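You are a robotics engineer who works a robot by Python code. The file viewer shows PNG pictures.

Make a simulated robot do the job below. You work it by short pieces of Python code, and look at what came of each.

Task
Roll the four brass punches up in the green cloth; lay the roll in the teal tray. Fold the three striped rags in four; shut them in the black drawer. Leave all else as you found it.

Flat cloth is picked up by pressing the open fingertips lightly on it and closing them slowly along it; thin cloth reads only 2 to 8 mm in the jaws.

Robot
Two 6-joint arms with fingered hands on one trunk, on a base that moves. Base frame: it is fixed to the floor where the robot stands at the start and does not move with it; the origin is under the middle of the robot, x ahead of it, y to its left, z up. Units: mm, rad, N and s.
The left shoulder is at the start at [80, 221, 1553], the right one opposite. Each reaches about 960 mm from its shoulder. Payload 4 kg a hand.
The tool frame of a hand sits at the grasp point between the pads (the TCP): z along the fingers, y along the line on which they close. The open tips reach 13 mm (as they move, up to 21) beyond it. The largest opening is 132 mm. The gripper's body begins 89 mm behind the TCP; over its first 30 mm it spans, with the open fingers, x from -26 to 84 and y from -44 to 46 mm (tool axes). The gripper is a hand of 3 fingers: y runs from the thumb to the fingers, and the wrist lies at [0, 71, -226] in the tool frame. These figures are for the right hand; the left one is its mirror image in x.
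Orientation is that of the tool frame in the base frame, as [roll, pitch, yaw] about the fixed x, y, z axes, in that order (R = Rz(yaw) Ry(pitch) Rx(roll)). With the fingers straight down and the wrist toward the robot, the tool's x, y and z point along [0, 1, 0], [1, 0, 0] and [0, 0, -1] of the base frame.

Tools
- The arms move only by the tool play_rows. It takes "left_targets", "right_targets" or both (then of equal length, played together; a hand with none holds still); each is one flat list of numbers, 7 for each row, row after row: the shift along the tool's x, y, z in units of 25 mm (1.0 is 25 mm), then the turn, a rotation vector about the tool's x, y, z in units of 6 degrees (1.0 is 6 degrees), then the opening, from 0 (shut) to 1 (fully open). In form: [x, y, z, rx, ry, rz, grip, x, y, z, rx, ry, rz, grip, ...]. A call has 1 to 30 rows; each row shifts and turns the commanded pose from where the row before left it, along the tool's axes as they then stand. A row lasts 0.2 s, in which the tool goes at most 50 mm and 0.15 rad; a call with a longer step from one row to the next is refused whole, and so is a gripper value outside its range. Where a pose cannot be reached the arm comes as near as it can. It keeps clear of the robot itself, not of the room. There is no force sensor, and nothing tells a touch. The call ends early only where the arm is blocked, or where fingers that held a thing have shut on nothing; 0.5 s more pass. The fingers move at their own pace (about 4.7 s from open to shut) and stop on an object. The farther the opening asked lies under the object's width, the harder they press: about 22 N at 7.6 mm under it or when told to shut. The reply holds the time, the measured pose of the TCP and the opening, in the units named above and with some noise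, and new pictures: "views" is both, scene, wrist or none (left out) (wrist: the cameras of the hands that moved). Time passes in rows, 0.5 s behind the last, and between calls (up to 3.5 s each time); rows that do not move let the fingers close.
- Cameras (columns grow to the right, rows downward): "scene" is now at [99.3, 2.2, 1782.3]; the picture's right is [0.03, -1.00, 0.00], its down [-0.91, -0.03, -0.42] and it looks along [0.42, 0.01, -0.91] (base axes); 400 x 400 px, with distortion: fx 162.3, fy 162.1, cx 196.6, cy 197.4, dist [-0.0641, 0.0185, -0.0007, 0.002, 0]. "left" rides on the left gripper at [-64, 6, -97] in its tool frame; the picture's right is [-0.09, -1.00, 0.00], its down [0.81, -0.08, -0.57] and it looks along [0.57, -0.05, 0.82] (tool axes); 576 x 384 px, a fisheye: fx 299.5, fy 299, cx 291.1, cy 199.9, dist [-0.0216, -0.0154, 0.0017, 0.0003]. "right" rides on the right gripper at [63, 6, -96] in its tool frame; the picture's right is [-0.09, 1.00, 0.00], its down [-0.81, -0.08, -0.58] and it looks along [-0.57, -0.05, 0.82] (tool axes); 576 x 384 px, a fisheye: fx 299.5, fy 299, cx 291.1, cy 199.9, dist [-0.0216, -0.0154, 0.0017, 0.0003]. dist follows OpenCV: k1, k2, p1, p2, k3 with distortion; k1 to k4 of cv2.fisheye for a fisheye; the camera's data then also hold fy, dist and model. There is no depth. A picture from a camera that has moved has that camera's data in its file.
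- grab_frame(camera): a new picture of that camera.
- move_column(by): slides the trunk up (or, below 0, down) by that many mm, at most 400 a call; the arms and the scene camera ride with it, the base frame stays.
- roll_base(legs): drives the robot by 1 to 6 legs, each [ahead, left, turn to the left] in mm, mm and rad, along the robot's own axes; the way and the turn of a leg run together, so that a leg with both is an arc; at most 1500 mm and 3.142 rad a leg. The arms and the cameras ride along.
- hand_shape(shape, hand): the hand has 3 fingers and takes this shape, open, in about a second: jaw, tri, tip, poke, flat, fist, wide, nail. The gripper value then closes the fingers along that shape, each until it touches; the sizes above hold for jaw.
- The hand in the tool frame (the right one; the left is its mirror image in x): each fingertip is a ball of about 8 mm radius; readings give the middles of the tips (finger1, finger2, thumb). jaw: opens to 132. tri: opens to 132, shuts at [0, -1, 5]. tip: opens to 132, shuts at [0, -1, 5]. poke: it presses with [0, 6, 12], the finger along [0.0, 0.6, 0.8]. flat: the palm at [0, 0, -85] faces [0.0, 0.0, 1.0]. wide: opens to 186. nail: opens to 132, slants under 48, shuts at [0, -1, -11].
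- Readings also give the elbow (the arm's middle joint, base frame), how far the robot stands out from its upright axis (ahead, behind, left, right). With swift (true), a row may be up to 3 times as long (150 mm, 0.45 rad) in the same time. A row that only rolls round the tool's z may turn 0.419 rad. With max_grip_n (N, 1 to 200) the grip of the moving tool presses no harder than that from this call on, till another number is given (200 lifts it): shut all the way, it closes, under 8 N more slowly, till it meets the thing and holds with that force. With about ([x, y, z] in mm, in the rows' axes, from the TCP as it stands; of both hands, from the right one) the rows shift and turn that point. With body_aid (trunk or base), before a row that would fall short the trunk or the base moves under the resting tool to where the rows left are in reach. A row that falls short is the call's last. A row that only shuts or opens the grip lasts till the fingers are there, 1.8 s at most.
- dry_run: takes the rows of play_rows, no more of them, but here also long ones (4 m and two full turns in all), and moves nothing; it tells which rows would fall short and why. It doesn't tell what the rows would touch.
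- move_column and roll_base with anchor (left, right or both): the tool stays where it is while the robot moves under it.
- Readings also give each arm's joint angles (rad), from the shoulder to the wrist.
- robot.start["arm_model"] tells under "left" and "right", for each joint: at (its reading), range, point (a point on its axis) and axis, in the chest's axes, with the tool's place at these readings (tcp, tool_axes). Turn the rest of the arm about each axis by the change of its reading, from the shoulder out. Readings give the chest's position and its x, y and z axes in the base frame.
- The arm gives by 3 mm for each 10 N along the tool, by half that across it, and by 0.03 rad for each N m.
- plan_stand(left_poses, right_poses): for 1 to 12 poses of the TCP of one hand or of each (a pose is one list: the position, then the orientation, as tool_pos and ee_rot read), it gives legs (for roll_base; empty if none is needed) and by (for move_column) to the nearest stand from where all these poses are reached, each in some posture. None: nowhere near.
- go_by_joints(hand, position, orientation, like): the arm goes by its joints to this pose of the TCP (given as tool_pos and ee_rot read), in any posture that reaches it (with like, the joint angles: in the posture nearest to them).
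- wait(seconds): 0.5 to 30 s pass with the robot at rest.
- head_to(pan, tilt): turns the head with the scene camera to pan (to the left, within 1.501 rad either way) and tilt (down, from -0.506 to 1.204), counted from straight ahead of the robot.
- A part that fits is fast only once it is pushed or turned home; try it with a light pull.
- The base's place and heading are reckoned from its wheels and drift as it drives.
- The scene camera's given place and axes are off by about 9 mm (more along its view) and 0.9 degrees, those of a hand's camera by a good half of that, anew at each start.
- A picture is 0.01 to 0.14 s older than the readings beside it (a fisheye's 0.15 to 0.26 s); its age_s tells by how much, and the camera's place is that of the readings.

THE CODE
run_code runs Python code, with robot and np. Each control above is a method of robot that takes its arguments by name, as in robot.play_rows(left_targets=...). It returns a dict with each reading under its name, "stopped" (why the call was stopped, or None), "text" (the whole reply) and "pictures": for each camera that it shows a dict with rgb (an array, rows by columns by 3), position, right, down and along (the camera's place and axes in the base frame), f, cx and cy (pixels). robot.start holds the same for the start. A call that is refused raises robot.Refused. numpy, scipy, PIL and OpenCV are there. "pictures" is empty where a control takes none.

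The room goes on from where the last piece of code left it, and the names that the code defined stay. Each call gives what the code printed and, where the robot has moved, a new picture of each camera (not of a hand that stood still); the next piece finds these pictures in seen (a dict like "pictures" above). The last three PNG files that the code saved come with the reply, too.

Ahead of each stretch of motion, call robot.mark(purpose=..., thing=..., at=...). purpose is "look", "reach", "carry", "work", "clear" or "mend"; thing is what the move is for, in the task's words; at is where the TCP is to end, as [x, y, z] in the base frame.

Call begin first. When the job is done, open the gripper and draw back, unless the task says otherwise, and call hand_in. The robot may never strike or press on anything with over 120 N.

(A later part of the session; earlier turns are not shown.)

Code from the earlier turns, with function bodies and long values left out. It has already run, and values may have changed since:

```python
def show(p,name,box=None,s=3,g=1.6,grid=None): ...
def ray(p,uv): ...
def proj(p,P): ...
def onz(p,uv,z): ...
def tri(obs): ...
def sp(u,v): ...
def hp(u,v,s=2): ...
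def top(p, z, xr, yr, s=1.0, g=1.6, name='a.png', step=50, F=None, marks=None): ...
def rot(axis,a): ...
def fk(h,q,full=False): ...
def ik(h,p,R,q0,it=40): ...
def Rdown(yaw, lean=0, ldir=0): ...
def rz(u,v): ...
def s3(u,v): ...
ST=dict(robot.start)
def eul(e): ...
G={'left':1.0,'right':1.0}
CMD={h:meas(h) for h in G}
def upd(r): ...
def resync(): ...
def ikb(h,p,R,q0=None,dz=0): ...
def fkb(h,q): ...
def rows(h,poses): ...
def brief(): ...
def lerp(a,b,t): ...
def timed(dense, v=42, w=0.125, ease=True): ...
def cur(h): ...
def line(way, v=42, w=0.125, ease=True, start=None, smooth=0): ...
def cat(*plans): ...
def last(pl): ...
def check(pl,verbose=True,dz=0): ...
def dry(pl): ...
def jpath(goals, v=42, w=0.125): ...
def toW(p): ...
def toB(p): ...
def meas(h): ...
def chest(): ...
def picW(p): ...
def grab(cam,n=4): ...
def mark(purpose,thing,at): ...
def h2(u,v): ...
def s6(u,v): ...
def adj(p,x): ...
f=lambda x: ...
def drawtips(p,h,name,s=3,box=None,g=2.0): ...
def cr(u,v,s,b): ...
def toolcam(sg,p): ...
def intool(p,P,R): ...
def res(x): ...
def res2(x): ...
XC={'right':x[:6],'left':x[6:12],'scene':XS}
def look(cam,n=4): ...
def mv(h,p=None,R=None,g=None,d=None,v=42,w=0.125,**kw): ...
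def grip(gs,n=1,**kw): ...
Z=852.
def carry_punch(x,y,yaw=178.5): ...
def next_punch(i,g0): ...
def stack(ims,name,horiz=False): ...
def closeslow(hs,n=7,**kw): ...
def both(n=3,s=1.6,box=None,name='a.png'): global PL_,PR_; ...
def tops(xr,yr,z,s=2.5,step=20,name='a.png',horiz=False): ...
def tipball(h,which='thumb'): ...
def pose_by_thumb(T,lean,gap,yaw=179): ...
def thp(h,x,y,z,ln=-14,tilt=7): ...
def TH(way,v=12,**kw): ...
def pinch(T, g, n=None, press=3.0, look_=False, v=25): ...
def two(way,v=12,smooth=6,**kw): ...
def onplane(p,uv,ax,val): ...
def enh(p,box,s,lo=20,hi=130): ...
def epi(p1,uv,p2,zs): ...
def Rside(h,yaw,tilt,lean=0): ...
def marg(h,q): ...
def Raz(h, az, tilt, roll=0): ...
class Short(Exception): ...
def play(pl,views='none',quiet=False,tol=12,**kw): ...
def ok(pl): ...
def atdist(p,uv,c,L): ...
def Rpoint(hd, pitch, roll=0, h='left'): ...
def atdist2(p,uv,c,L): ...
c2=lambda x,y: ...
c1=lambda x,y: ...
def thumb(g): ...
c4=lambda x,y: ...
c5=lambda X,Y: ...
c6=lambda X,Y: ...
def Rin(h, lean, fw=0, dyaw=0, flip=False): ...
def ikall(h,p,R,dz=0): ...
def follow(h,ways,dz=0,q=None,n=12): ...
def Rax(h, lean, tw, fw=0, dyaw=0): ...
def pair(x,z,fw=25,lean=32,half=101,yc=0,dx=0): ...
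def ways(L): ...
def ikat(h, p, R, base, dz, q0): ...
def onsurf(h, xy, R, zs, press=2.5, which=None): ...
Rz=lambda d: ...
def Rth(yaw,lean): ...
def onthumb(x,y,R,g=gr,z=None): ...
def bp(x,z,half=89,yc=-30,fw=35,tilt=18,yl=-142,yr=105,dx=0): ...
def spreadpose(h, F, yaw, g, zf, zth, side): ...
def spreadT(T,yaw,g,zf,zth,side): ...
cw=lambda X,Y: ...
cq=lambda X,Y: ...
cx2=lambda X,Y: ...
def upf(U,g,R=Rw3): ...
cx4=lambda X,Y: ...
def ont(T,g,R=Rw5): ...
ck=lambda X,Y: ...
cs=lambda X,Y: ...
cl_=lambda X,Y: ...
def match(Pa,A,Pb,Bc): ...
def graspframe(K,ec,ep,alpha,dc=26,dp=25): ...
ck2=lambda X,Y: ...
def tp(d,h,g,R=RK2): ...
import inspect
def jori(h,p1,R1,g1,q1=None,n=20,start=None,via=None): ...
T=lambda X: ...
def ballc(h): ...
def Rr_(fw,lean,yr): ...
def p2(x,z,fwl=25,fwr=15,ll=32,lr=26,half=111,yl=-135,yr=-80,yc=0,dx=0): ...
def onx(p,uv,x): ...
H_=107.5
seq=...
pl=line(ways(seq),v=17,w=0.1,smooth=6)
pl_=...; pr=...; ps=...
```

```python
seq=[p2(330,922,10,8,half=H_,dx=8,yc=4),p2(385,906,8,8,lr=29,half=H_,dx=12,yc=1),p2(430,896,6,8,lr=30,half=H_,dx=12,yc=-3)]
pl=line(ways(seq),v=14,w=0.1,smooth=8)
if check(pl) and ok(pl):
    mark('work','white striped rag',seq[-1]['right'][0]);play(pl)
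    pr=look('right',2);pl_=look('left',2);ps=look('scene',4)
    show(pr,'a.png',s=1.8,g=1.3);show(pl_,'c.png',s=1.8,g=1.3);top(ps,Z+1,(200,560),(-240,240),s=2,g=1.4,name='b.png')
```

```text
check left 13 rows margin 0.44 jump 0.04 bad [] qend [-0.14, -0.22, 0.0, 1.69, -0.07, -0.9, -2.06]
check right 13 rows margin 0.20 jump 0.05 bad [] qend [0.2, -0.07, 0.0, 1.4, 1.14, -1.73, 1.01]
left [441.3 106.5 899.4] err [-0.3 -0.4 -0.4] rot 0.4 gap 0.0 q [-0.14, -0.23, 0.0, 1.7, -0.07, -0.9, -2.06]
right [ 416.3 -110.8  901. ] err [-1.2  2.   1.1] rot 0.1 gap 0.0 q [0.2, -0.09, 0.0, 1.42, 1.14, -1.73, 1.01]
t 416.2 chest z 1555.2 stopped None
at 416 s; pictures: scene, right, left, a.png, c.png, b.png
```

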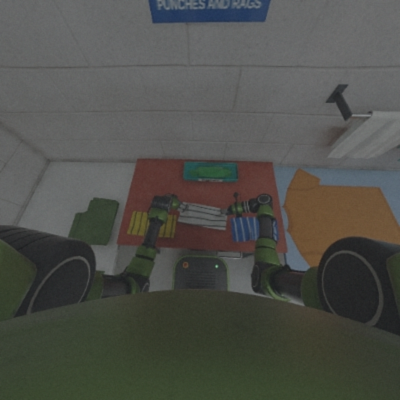

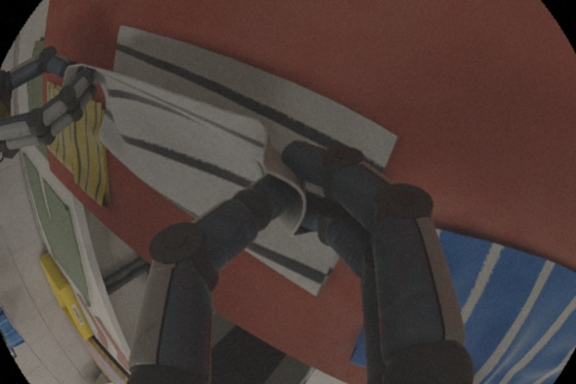

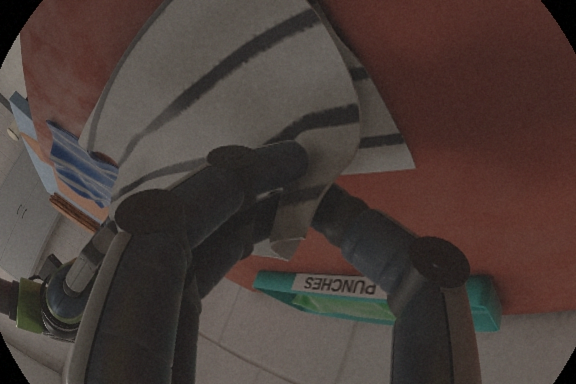

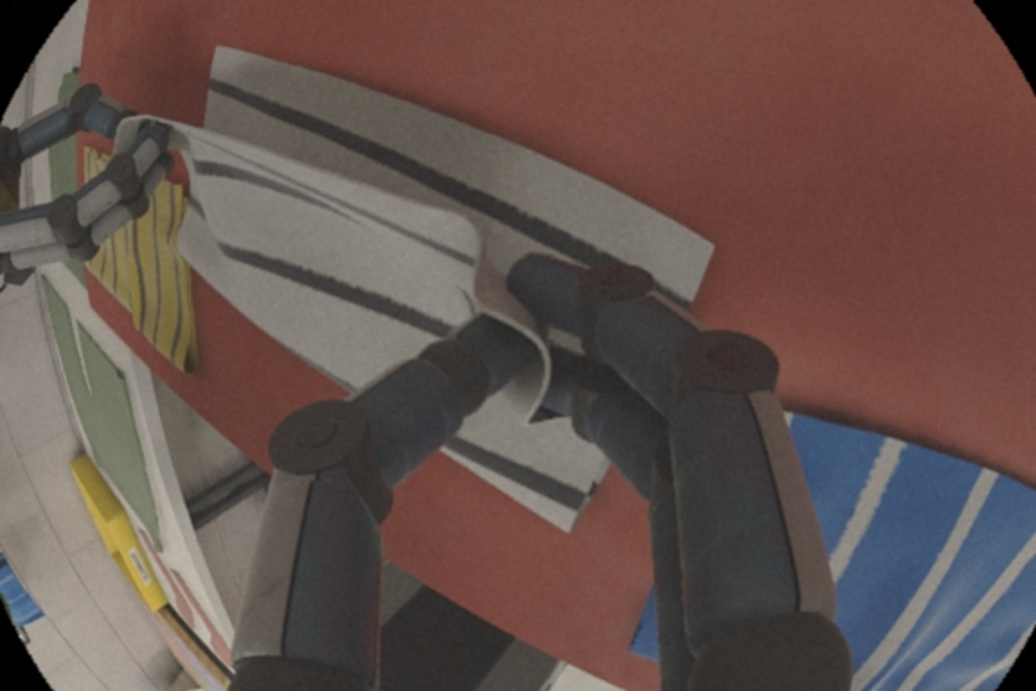

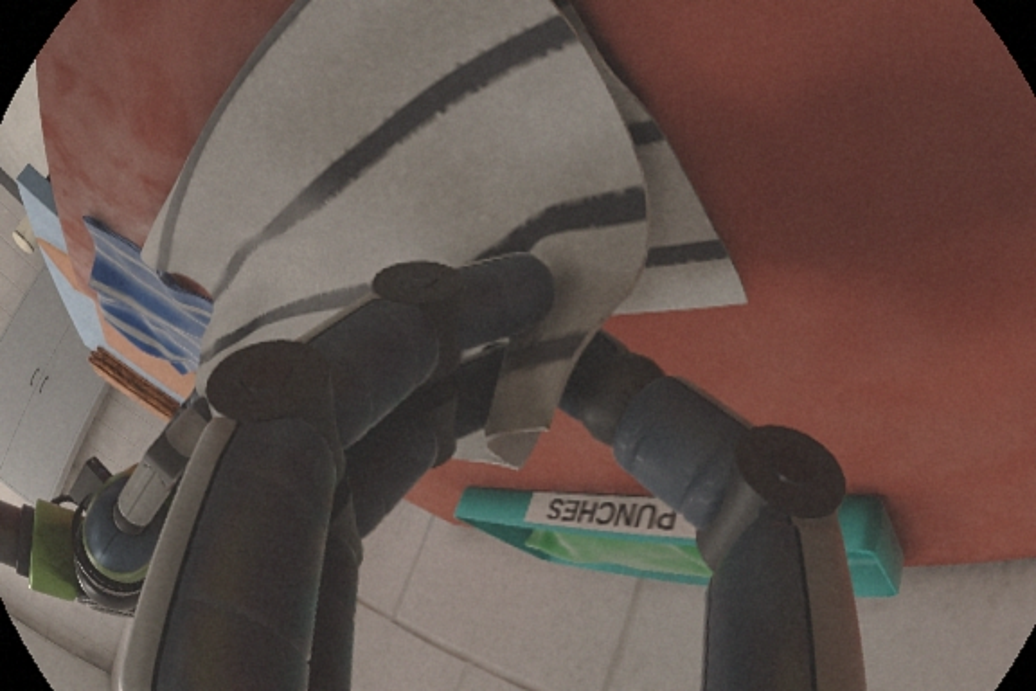

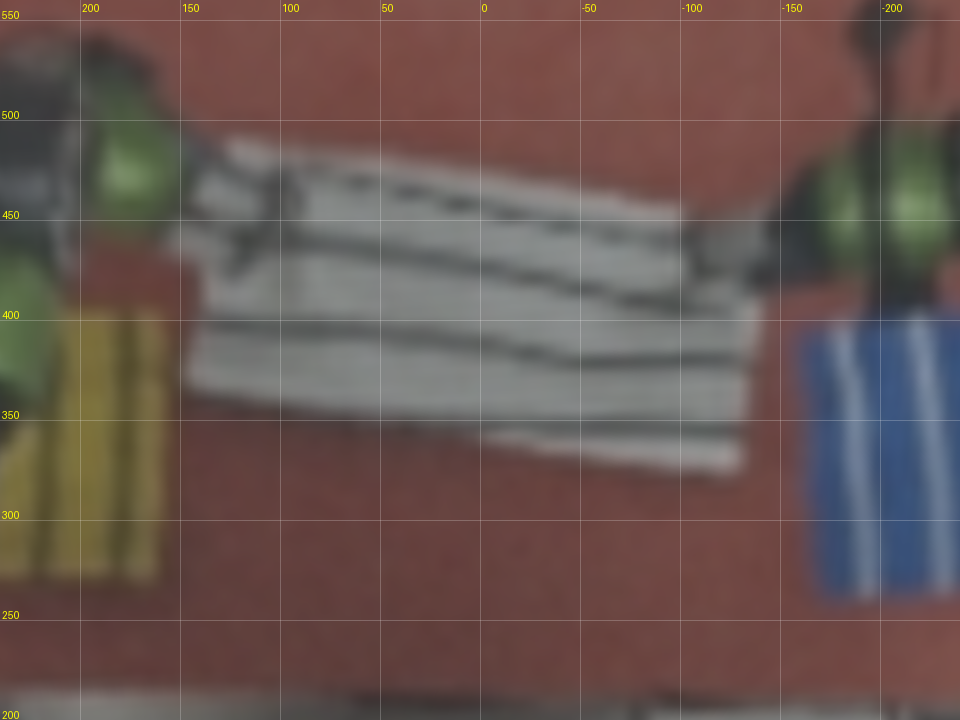

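```python
stack([top(p,Z+1.5,(300,520),(-180,180),s=2.6,g=1.5,name=None,step=20) for p in (pr,pl_)],'a.png')
for n_,p,uv,z in [('far R',pr,(396.7,136),Z+1),('fold R',pr,(316.7,295.6),Z+2),('stripe R',pr,(325,277),Z+3),('far L (r)',pr,(120.5,26),Z+1),('far L',pl_,(415,168.3),Z+1),('fold L (r)',pr,(99.5,139),Z+5)]:
    print(n_,onz(p,[uv],z)[0])
print(ballc('left'),ballc('right'))
```

```text
far R [ 445.2 -143.1  853. ]
fold R [ 319. -124.  854.]
stripe R [ 340.1 -126.1  855. ]
far L (r) [498.  125.6 853. ]
far L [493.4 127.3 853. ]
fold L (r) [367.7 166.2 857. ]
[442.5 105.6 895.9] [ 417.4 -109.8  896. ]
at 416 s; pictures: a.png
```

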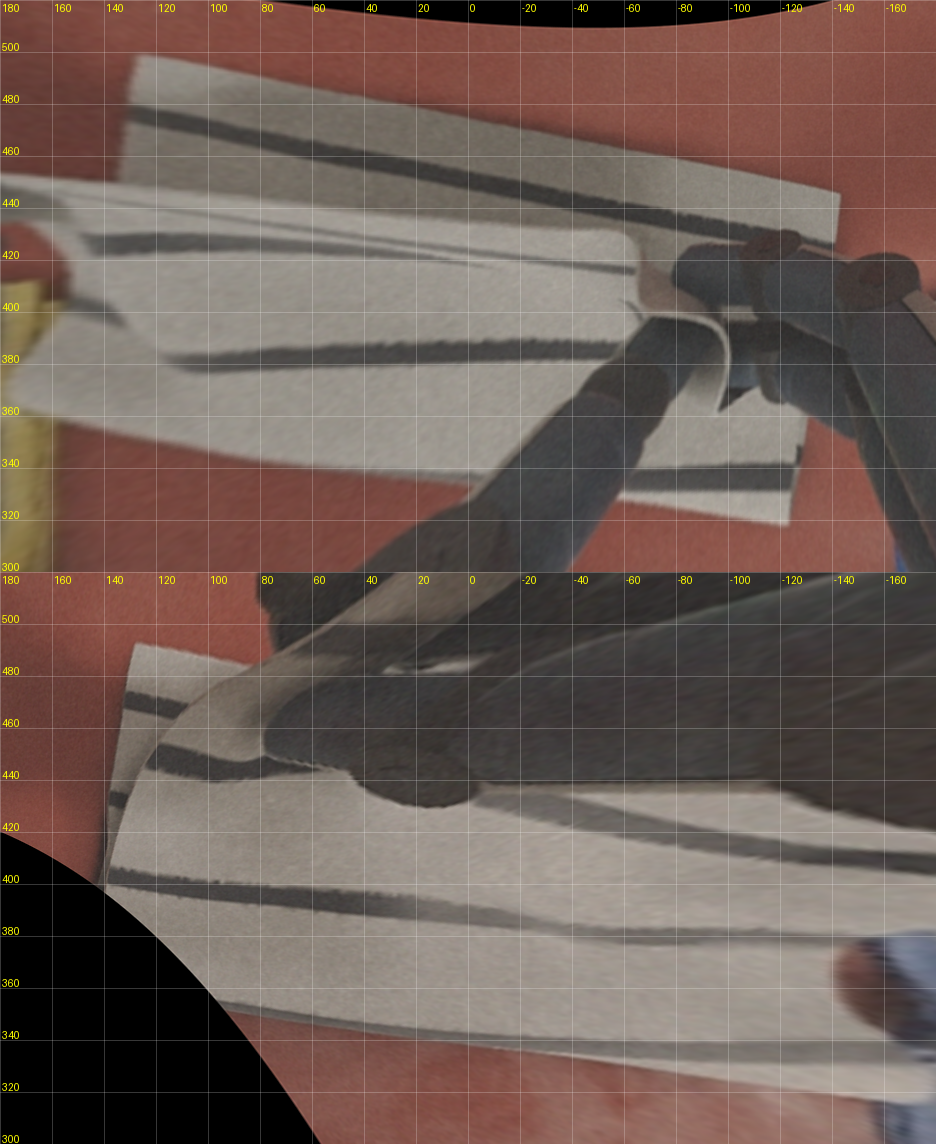

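```python
th=np.radians(-10.3);f_=np.array([np.cos(th),np.sin(th),0]);l_=np.array([-np.sin(th),np.cos(th),0]);F0=np.array([469.5,-8,0])-136*f_
def p3(sl,sr,z,fwl,fwr,lr=26,F=None,zr=None,half=107.5,yr=-80,off=1):
    F=F0 if F is None else F
    o=p2(0,0,fwl,fwr,lr=lr,yr=yr)
    h2=np.sqrt(half**2-((sl-sr)/2)**2)
    pl_=F+sl*f_+(h2+off)*l_+[0,0,z];pr_=F+sr*f_-(h2-off)*l_+[0,0,z if zr is None else zr]
    return {'left':(pl_-o['left'][1]@[0,0,4.5],o['left'][1],0),'right':(pr_-o['right'][1]@[0,0,4.5],o['right'][1],0)}
for h in G: d=ballc(h)-F0;print(h,d@f_,d@l_)
seq=[p3(62,62,950,12,8),p3(20,16,998,14,8),p3(-12,-18,966,12,4),p3(0,-8,924,10,4)]
pl=line(ways(seq),v=16,w=0.1,smooth=4)
print([np.round(s['right'][0]).tolist() for s in seq]);print(check(pl),ok(pl))
```

```text
left 89.11675938641002 106.96131211522135
right 102.96812852159813 -109.4490553476834
[[377.0, -102.0, 954.0], [332.0, -93.0, 1002.0], [299.0, -87.0, 970.0], [309.0, -89.0, 928.0]]
check left 15 rows margin 0.41 jump 0.06 bad [] qend [-0.11, -0.5, 0.0, 1.96, -0.06, -0.82, -2.08]
check right 15 rows margin 0.23 jump 0.08 bad [] qend [0.14, -0.37, 0.0, 1.78, 1.1, -1.71, 1.17]
True True
at 416 s; pictures: scene
```

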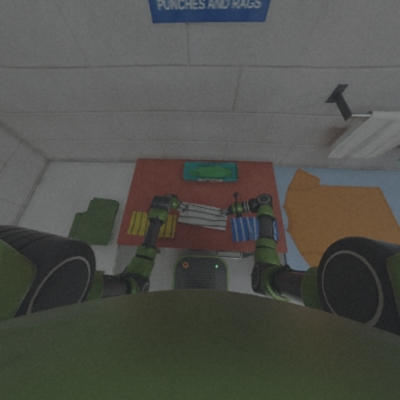

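```python
pl=line(ways(seq[:3]),v=17,w=0.1,smooth=4)
mark('mend','white striped rag',seq[2]['right'][0]);play(pl)
pr=look('right',2);pl_=look('left',2);ps=look('scene',4)
stack([top(p,Z+1,(260,540),(-180,180),s=2,g=1.4,name=None,step=20) for p in (pr,pl_)],'a.png');top(ps,Z+1,(200,560),(-240,240),s=2,g=1.4,name='b.png')
```

```text
left [341.3 127.4 970.3] err [-1.2 -0.2  0.6] rot 0.4 gap 0.0 q [-0.12, -0.58, 0.0, 2.12, -0.07, -0.86, -2.08]
right [296.9 -86.  971. ] err [-1.8  1.1  1. ] rot 0.8 gap 0.0 q [0.14, -0.43, 0.0, 1.95, 1.12, -1.76, 1.25]
t 419.0 chest z 1555.2 stopped None
at 419 s; pictures: scene, right, left, a.png, b.png
```

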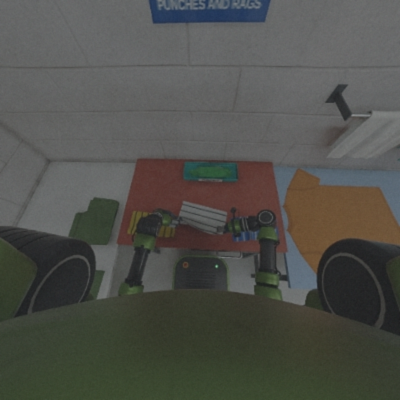

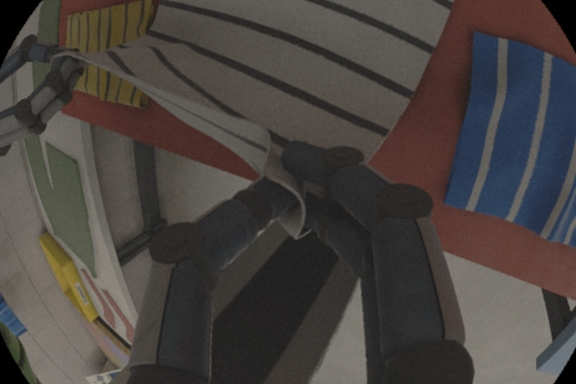

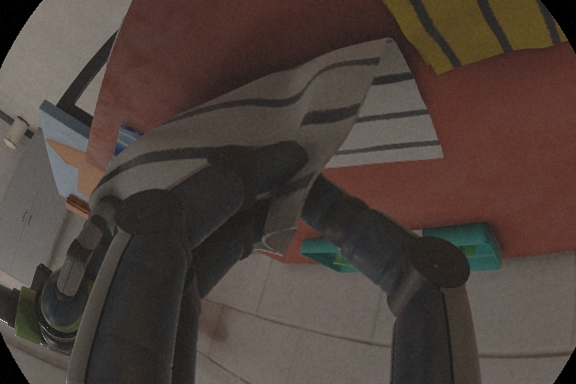

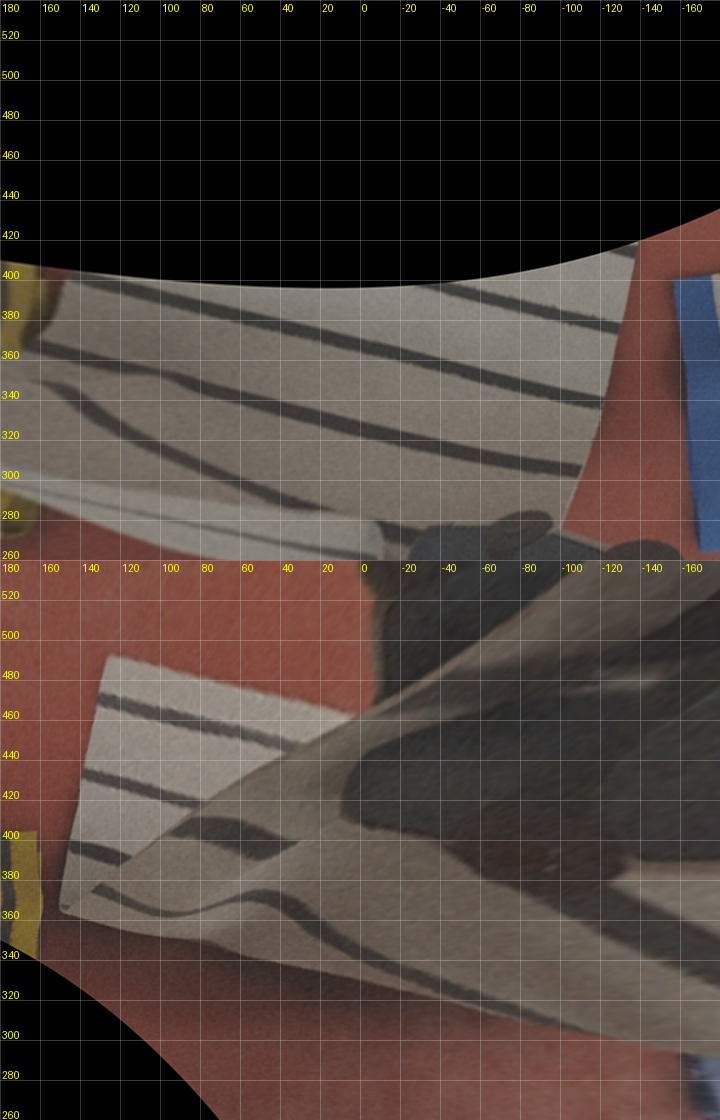

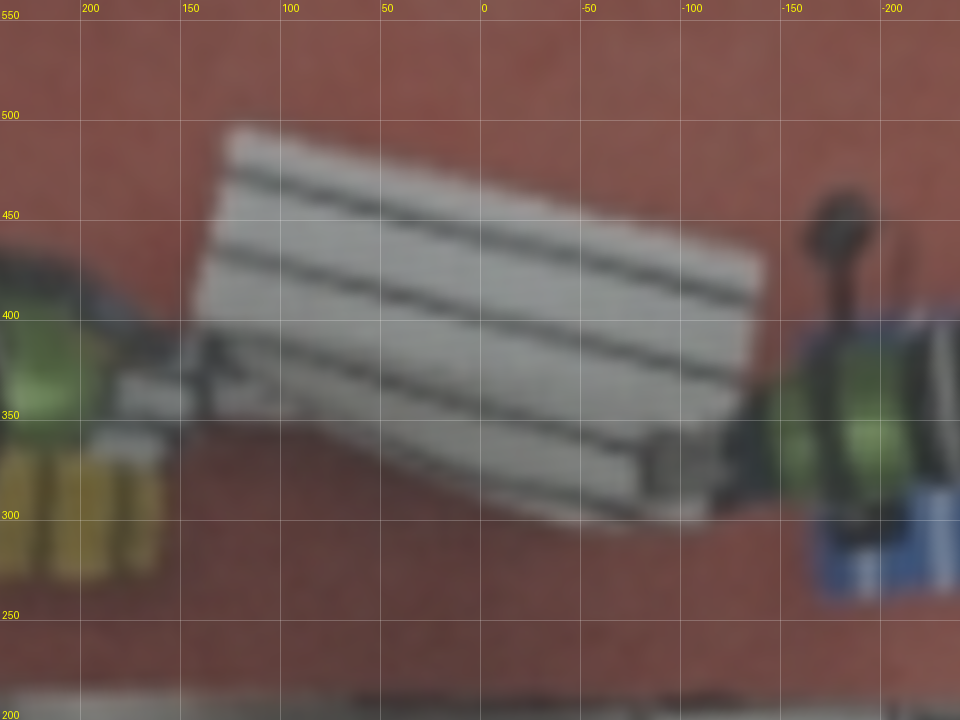

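```python
th=np.radians(-12.4);f_=np.array([np.cos(th),np.sin(th),0]);l_=np.array([-np.sin(th),np.cos(th),0]);F0=np.array([463.5,-8,0])-136*f_
seq=[p3(-6,-9,930,10,4,zr=924,off=-1),p3(20,14,908,9,5,lr=28,zr=903,off=-1),p3(60,58,898,8,6,lr=29,off=-1),p3(98,94,890,6,8,lr=30,off=-1)]
pl=line(ways(seq),v=13,w=0.1,smooth=5)
if check(pl) and ok(pl):
    mark('work','white striped rag',seq[-1]['right'][0]);play(pl)
    pr=look('right',2);pl_=look('left',2);ps=look('scene',4)
    stack([top(p,Z+1.5,(280,520),(-180,180),s=2.4,g=1.5,name=None,step=20) for p in (pr,pl_)],'a.png');top(ps,Z+1,(200,560),(-240,240),s=2,g=1.4,name='b.png')
```

```text
check left 14 rows margin 0.47 jump 0.04 bad [] qend [-0.13, -0.19, 0.0, 1.65, -0.07, -0.89, -2.06]
check right 14 rows margin 0.26 jump 0.05 bad [] qend [0.2, -0.11, 0.0, 1.42, 1.14, -1.72, 0.99]
left [447.7 105.9 893.5] err [-1.2 -0.7 -0.3] rot 0.3 gap 0.0 q [-0.14, -0.21, 0.0, 1.67, -0.06, -0.88, -2.06]
right [ 398.  -105.8  895.3] err [-0.7  1.4  1.4] rot 0.3 gap 0.0 q [0.2, -0.13, 0.0, 1.45, 1.14, -1.71, 0.99]
t 422.1 chest z 1555.2 stopped None
at 422 s; pictures: scene, right, left, a.png, b.png
```

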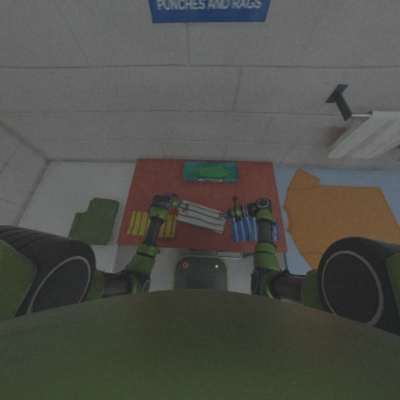

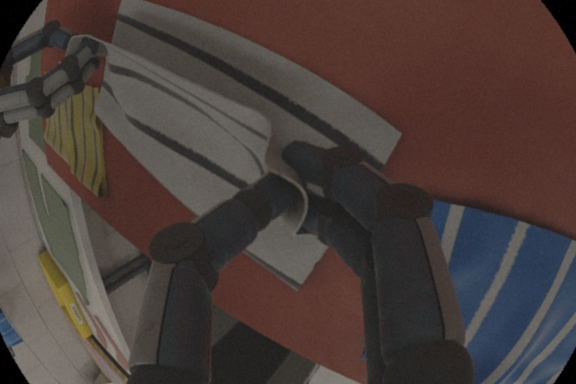

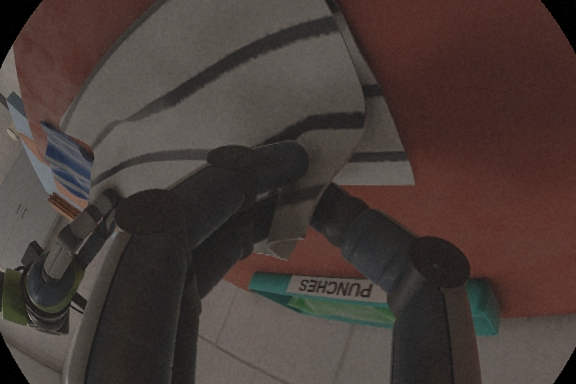

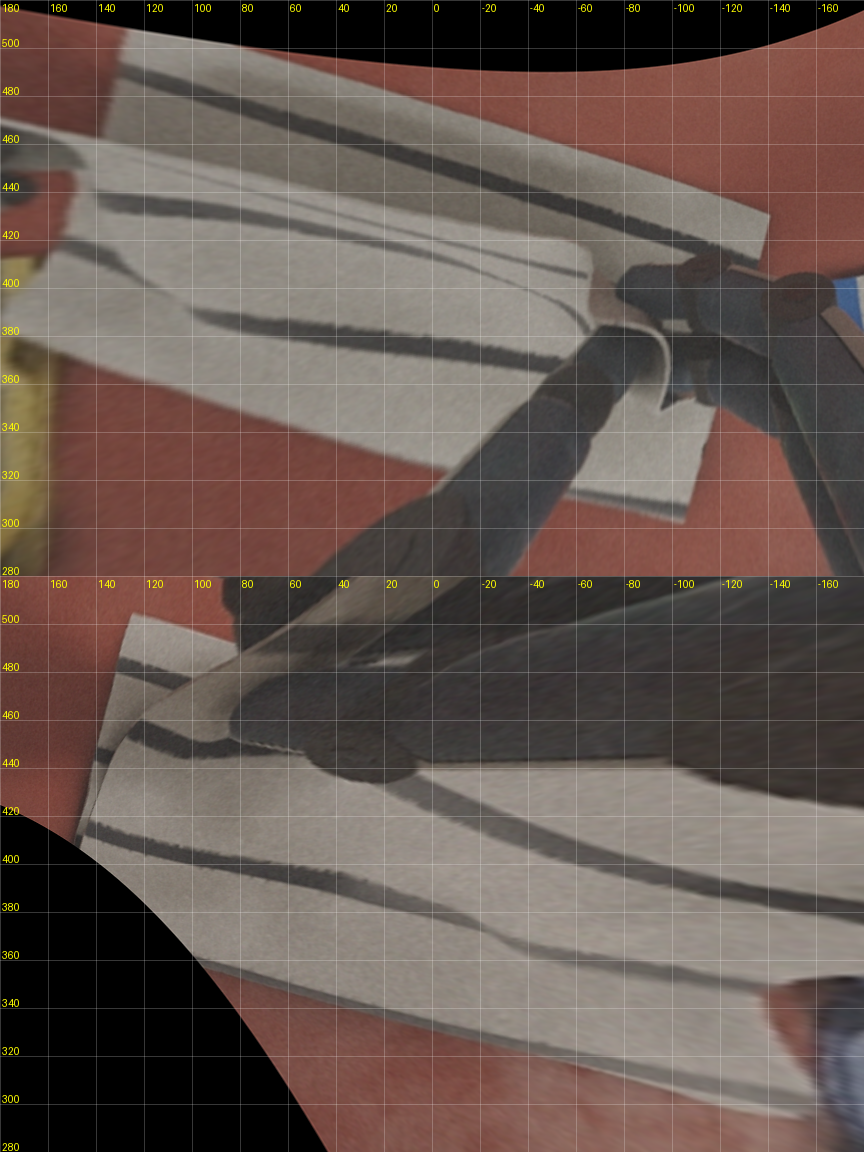

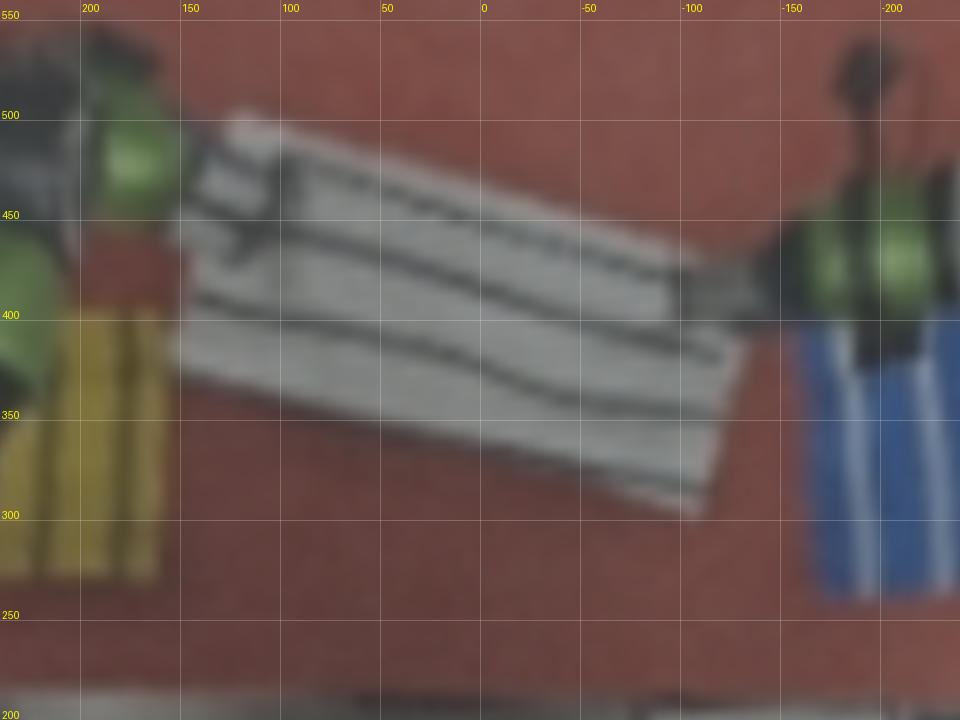

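```python
def p4(pl_,pr_,z,fwl=5,fwr=8,lr=30,g=0,yl=-140,yr=-84):
    o=p2(0,0,fwl,fwr,lr=lr,yl=yl,yr=yr)
    return {'left':(np.array([*pl_,z])-o['left'][1]@[0,0,4.5],o['left'][1],g),'right':(np.array([*pr_,z])-o['right'][1]@[0,0,4.5],o['right'][1],g)}
seq=[p4((458,105),(406,-105),876),p4((468,104),(414,-105),869)]
print([np.linalg.norm(s['left'][0]-s['right'][0]) for s in seq])
for h in G: p,R,_=seq[-1][h];print(h,min((p+R@np.array(t))[2]-8 for t in ST[h+'_fingertips']))
pl=line(ways(seq),v=7,w=0.1,smooth=5)
if check(pl) and ok(pl):
    mark('work','white striped rag',seq[-1]['right'][0]);play(pl)
    pr=look('right',2);pl_=look('left',2);ps=look('scene',4)
    stack([top(p,Z+1.5,(280,540),(-180,180),s=2.2,g=1.5,name=None,step=20) for p in (pr,pl_)],'a.png');top(ps,Z+1,(200,560),(-240,240),s=2,g=1.4,name='b.png')
```

```text
[np.float64(220.89339165930159), np.float64(220.40521835609513)]
left 855.7895509237655
right 857.5717811207478
check left 6 rows margin 0.83 jump 0.04 bad [] qend [-0.11, -0.14, 0.0, 1.53, -0.01, -0.79, -2.18]
check right 6 rows margin 0.30 jump 0.03 bad [] qend [0.2, -0.07, 0.0, 1.31, 1.16, -1.65, 0.98]
left [466.4 106.1 872.3] err [-1.2 -0.3 -0.5] rot 0.2 gap 0.0 q [-0.12, -0.14, 0.0, 1.54, -0.01, -0.79, -2.18]
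right [ 412.4 -105.5  873.8] err [-1.   1.8  0.9] rot 0.2 gap 0.0 q [0.19, -0.08, 0.0, 1.32, 1.16, -1.65, 0.99]
t 423.7 chest z 1555.2 stopped None
at 424 s; pictures: scene, right, left, a.png, b.png
```

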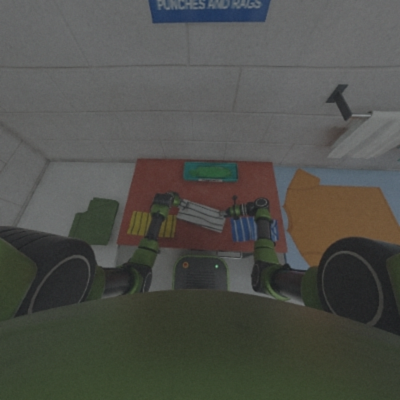

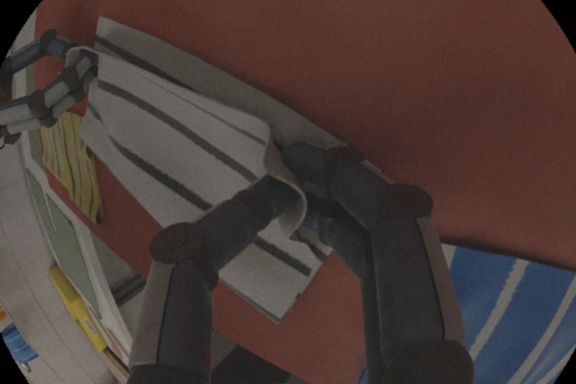

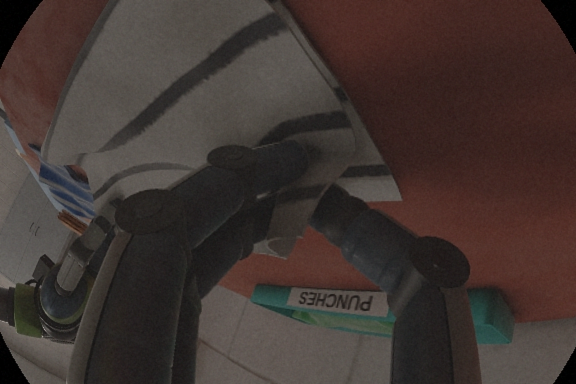

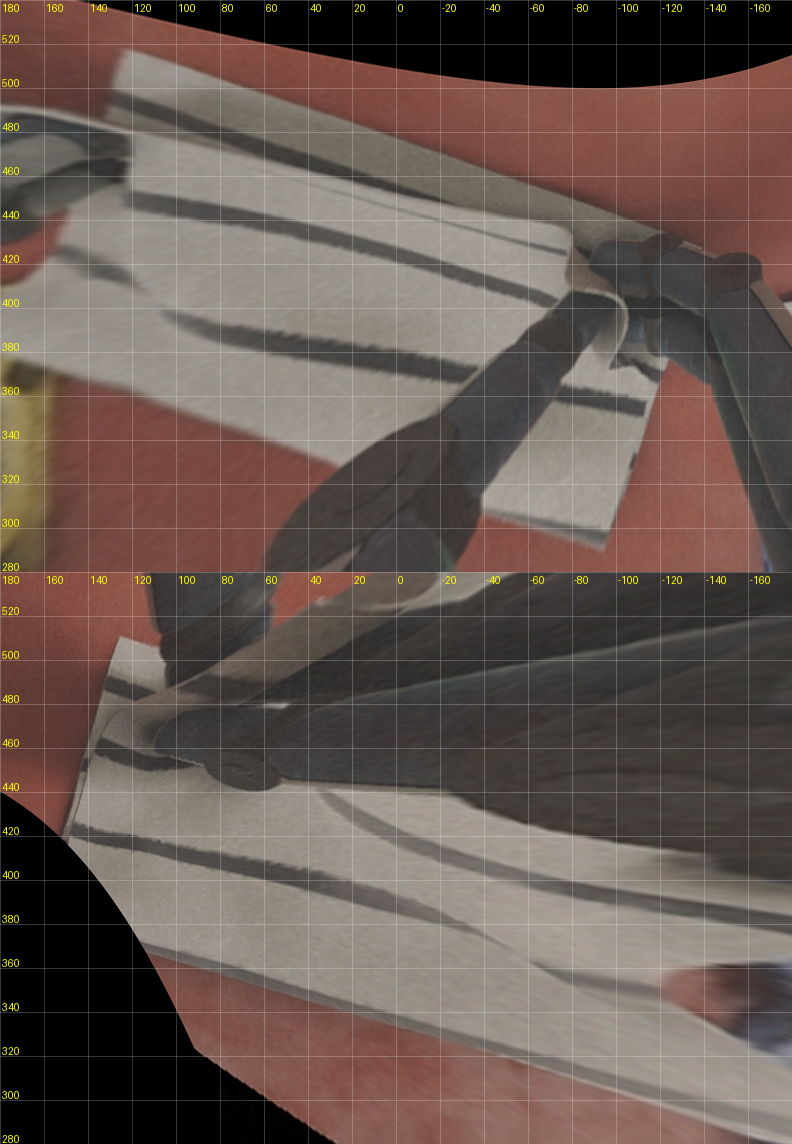

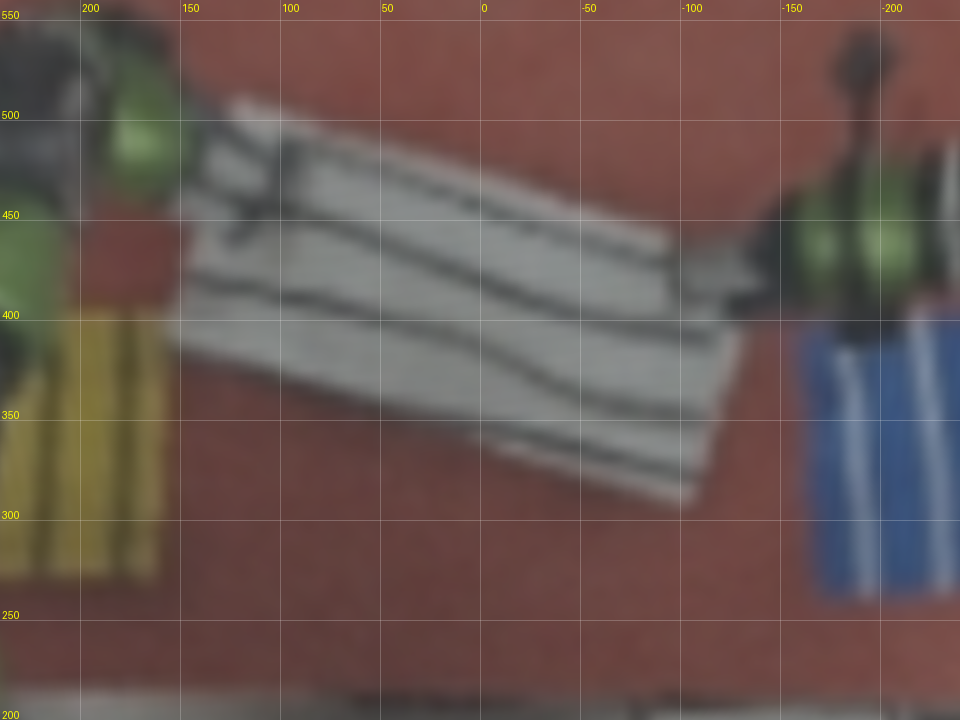

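```python
cl,cr=cur('left'),cur('right')
dl=np.array([np.cos(np.radians(42)),np.sin(np.radians(42)),0]);dr=np.array([np.cos(np.radians(-78)),np.sin(np.radians(-78)),0])
def rel(c,d): 
    return [(c[0]+d*s+[0,0,z],c[1],g) for s,z,g in [(0,1,.045),(1,2,.09),(3,4,.13),(9,5,.15),(18,6,.16),(29,7,.16),(41,9,.16),(53,16,.18),(63,32,.2),(68,52,.22),(70,66,.24)]]
pl={'left':rel(cl,dl),'right':rel(cr,dr)}
if check(pl) and ok(pl):
    mark('clear','white striped rag',pl['right'][-1][0]);play(pl)
    pr=look('right',2);pl_=look('left',2);ps=look('scene',4)
    stack([top(p,Z+1.5,(280,540),(-180,180),s=2.2,g=1.5,name=None,step=20) for p in (pr,pl_)],'a.png');top(ps,Z+1,(200,560),(-240,240),s=2,g=1.4,name='b.png')
```

```text
check left 11 rows margin 0.65 jump 0.06 bad [] qend [0.03, -0.04, 0.0, 1.63, 0.09, -0.99, -2.35]
check right 11 rows margin 0.12 jump 0.07 bad [] qend [0.38, -0.04, 0.0, 1.48, 1.14, -1.89, 1.1]
left [519.9 153.5 938.6] err [ 0.2  0.2 -0.2] rot 0.2 gap 31.9 q [0.03, -0.04, 0.0, 1.64, 0.09, -0.99, -2.35]
right [ 427.5 -174.9  940.6] err [-0.5  0.8  1.7] rot 0.3 gap 32.2 q [0.38, -0.05, 0.0, 1.5, 1.14, -1.9, 1.1]
t 426.5 chest z 1555.2 stopped None
at 426 s; pictures: scene, right, left, a.png, b.png
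```

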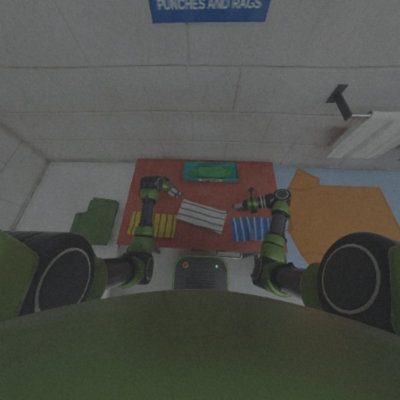

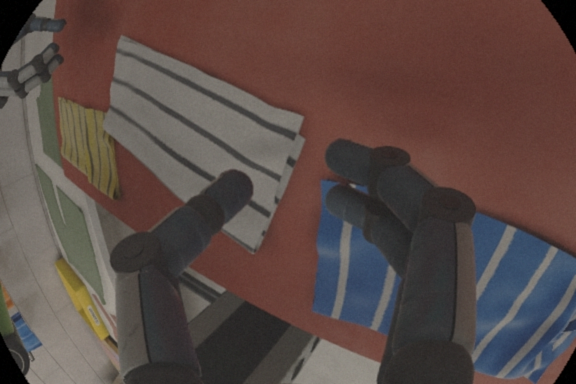

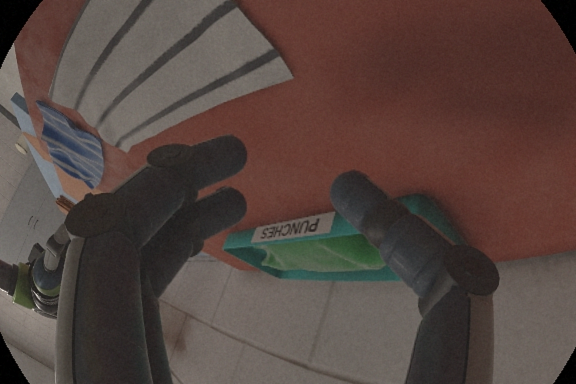

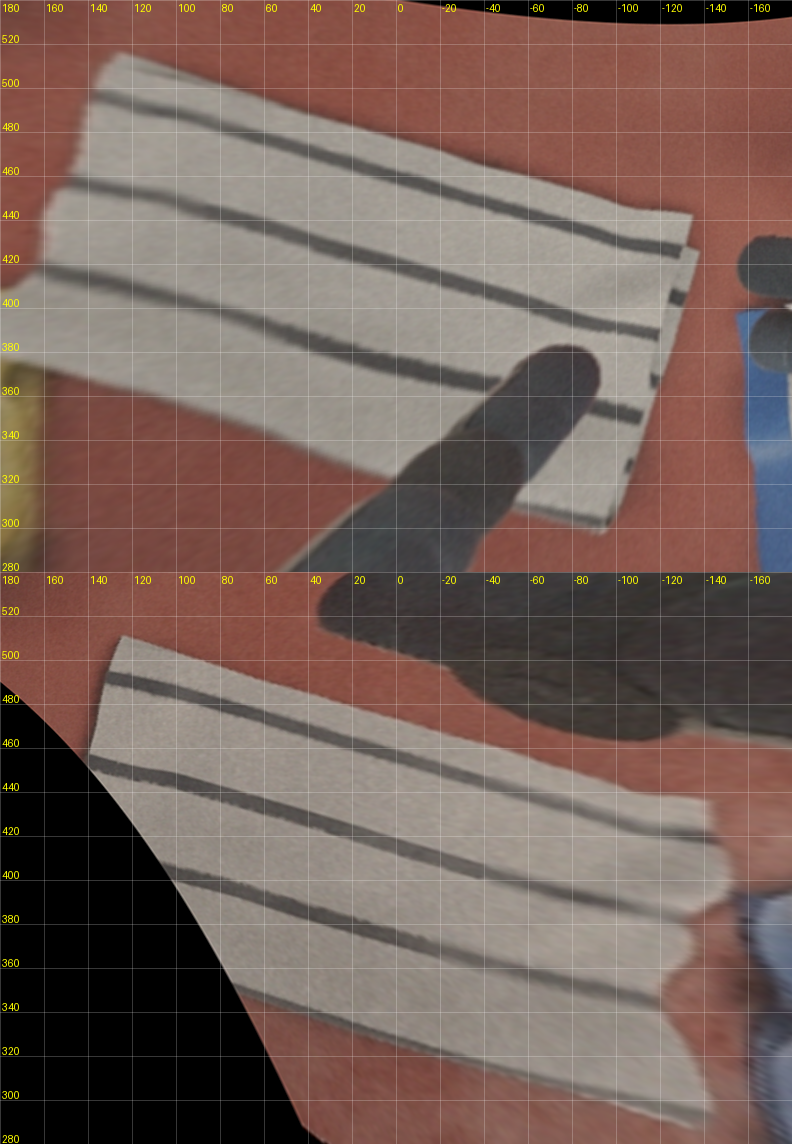

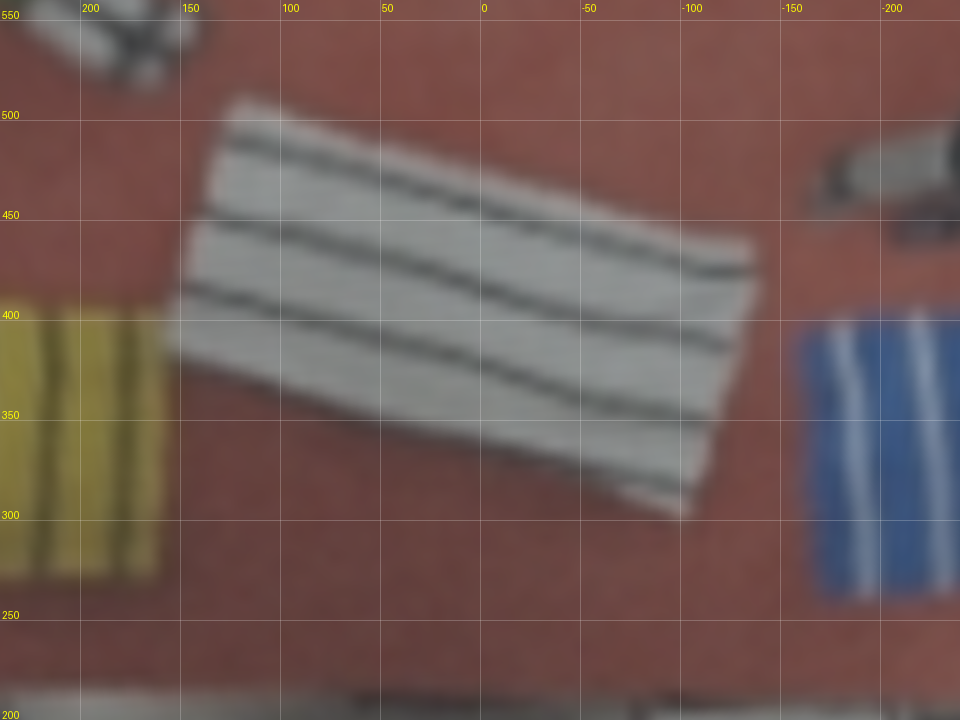

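```python
ps0=look('scene',6)
enh(ps0,(130,230,300,300),6,20,150).save('a.png');top(ps0,790,(60,300),(-480,480),s=1.1,g=1.6,name='b.png')
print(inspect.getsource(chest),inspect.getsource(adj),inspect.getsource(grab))
print({k:np.round(v,3) for k,v in XC.items()})
```

```text
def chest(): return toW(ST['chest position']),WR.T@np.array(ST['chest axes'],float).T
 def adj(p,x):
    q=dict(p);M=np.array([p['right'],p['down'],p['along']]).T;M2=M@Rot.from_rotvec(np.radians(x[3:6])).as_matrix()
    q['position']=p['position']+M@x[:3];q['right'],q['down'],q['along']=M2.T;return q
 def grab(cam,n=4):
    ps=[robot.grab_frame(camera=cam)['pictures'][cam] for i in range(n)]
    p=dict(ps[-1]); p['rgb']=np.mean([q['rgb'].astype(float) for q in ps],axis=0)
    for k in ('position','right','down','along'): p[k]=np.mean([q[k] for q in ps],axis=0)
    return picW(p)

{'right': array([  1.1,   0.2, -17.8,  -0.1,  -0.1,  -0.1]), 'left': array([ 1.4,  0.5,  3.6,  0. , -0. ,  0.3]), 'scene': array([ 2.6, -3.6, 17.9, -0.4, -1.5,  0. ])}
at 426 s; pictures: a.png, b.png
```

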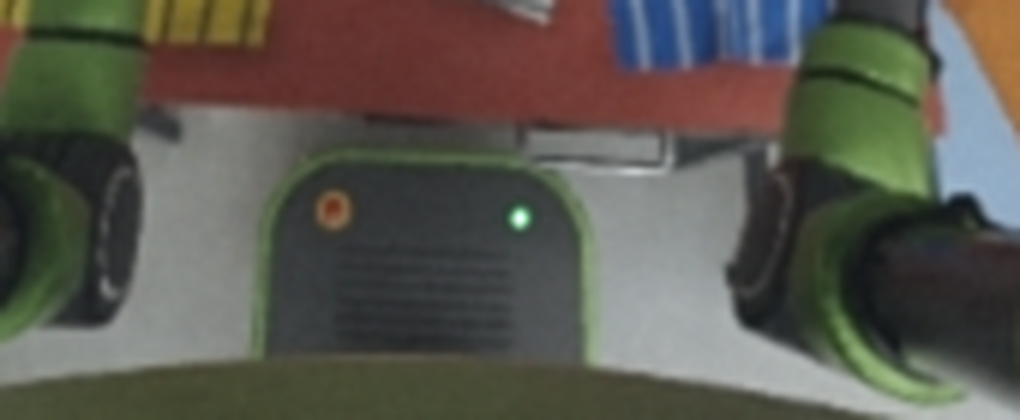

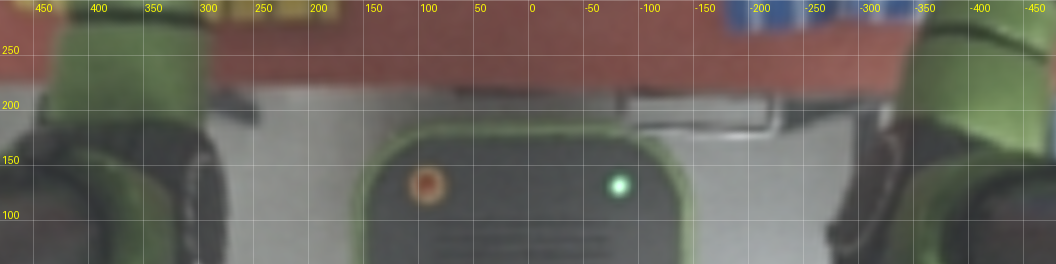

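```python
def best(h,p,R,base,dz):
    r=[]
    for q4,q5,q6 in [(0,-1.2,0),(0,-1.2,-1.6),(0,-1.2,1.6),(1,-1.5,1.2),(-1,-1,0),(-1.5,-1,1.5)]:
        e,m=ikat(h,p,R,base,dz,np.array([-.3,0.1,0,1.5,q4,q5,q6]))
        r.append(m if e<1 else -e)
    return max(r)
T_={'wL':('left',[410,8,862],Rdown(-105,2,0)),'wR':('right',[410,8,862],Rdown(75,2,0)),'y':('left',[338,297,862],Rdown(-90,2,0)),'b':('right',[331,-294,862],Rdown(94,2,0)),
'h0':('right',[178,-157,780],Rpoint(20,30,90,'right')),'h1':('right',[-90,-157,780],Rpoint(20,30,90,'right')),
'dL':('left',[90,0,760],Rdown(-90,10,0)),'dL2':('left',[90,-130,760],Rdown(-90,10,0)),'dL3':('left',[90,-220,760],Rdown(-90,10,0)),'dR':('right',[90,-330,760],Rdown(90,10,0)),'dR2':('right',[90,-100,760],Rdown(90,10,0)),'dR3':('right',[90,0,760],Rdown(90,10,0))}
print(np.round(Rpoint(20,30,90,'right'),2))
for b,s,dz in [(260,-60,-130),(260,-60,-200),(300,-60,-200),(260,0,-200),(220,-60,-130)]:
    print(b,s,dz,{k:best(h,p,R,(-b,s,0),dz) for k,(h,p,R) in T_.items()})
```

```text
[[-0.3  0.5  0.8]
 [ 0.9  0.2  0.3]
 [-0.   0.9 -0.5]]
260 -60 -130 {'wL': 0.47, 'wR': -54, 'y': 0.46, 'b': 0.34, 'h0': 0.76, 'h1': -254, 'dL': 0.13, 'dL2': 0.05, 'dL3': 0.1, 'dR': 0.61, 'dR2': 0.11, 'dR3': 0.05}
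260 -60 -200 {'wL': 0.3, 'wR': -27, 'y': 0.31, 'b': 0.2, 'h0': 0.58, 'h1': -254, 'dL': -12, 'dL2': -52, 'dL3': -42, 'dR': 0.46, 'dR2': -20, 'dR3': -51}
300 -60 -200 {'wL': 0.42, 'wR': -57, 'y': 0.35, 'b': 0.25, 'h0': 0.65, 'h1': -1, 'dL': 0.02, 'dL2': -29, 'dL3': -18, 'dR': 0.45, 'dR2': -1, 'dR3': -28}
260 0 -200 {'wL': 0.3, 'wR': 0.21, 'y': 0.23, 'b': 0.27, 'h0': 0.56, 'h1': -5, 'dL': -38, 'dL2': -50, 'dL3': -13, 'dR': 0.52, 'dR2': 0.04, 'dR3': -36}
220 -60 -130 {'wL': 0.37, 'wR': -23, 'y': 0.43, 'b': 0.3, 'h0': 0.67, 'h1': -317, 'dL': 0.08, 'dL2': -1, 'dL3': 0.04, 'dR': 0.63, 'dR2': 0.06, 'dR3': -1}
at 426 s; pictures: none, as the robot has not moved
```

```python
mark('reach','black drawer',CMD['right'][0]+[-260,-50,0])
upd(robot.roll_base(legs=[[-260,-50,0]]));resync();brief()
print(ST['robot x, y, heading'],chest()[0])
ps=look('scene',6);pr=look('right',3);pl_=look('left',3)
show(ps,'a.png',box=(120,120,300,300),s=5.5,g=1.5);show(pr,'b.png',s=1.8,g=1.5);show(pl_,'c.png',s=1.8,g=1.5)
```

```text
left [259.6 104.2 938.3] err [0. 0. 0.] rot 0.0 gap 31.9 q [0.03, -0.04, 0.0, 1.64, 0.09, -0.99, -2.35]
right [ 168.3 -224.1  940.1] err [0. 0. 0.] rot 0.0 gap 32.2 q [0.38, -0.05, 0.0, 1.5, 1.14, -1.9, 1.1]
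t 429.2 chest z 1555.2 stopped None
[84.3, 271.0, -0.178] [-256.5  -47.6 1555.2]
at 429 s; pictures: scene, right, left, a.png, b.png, c.png
```

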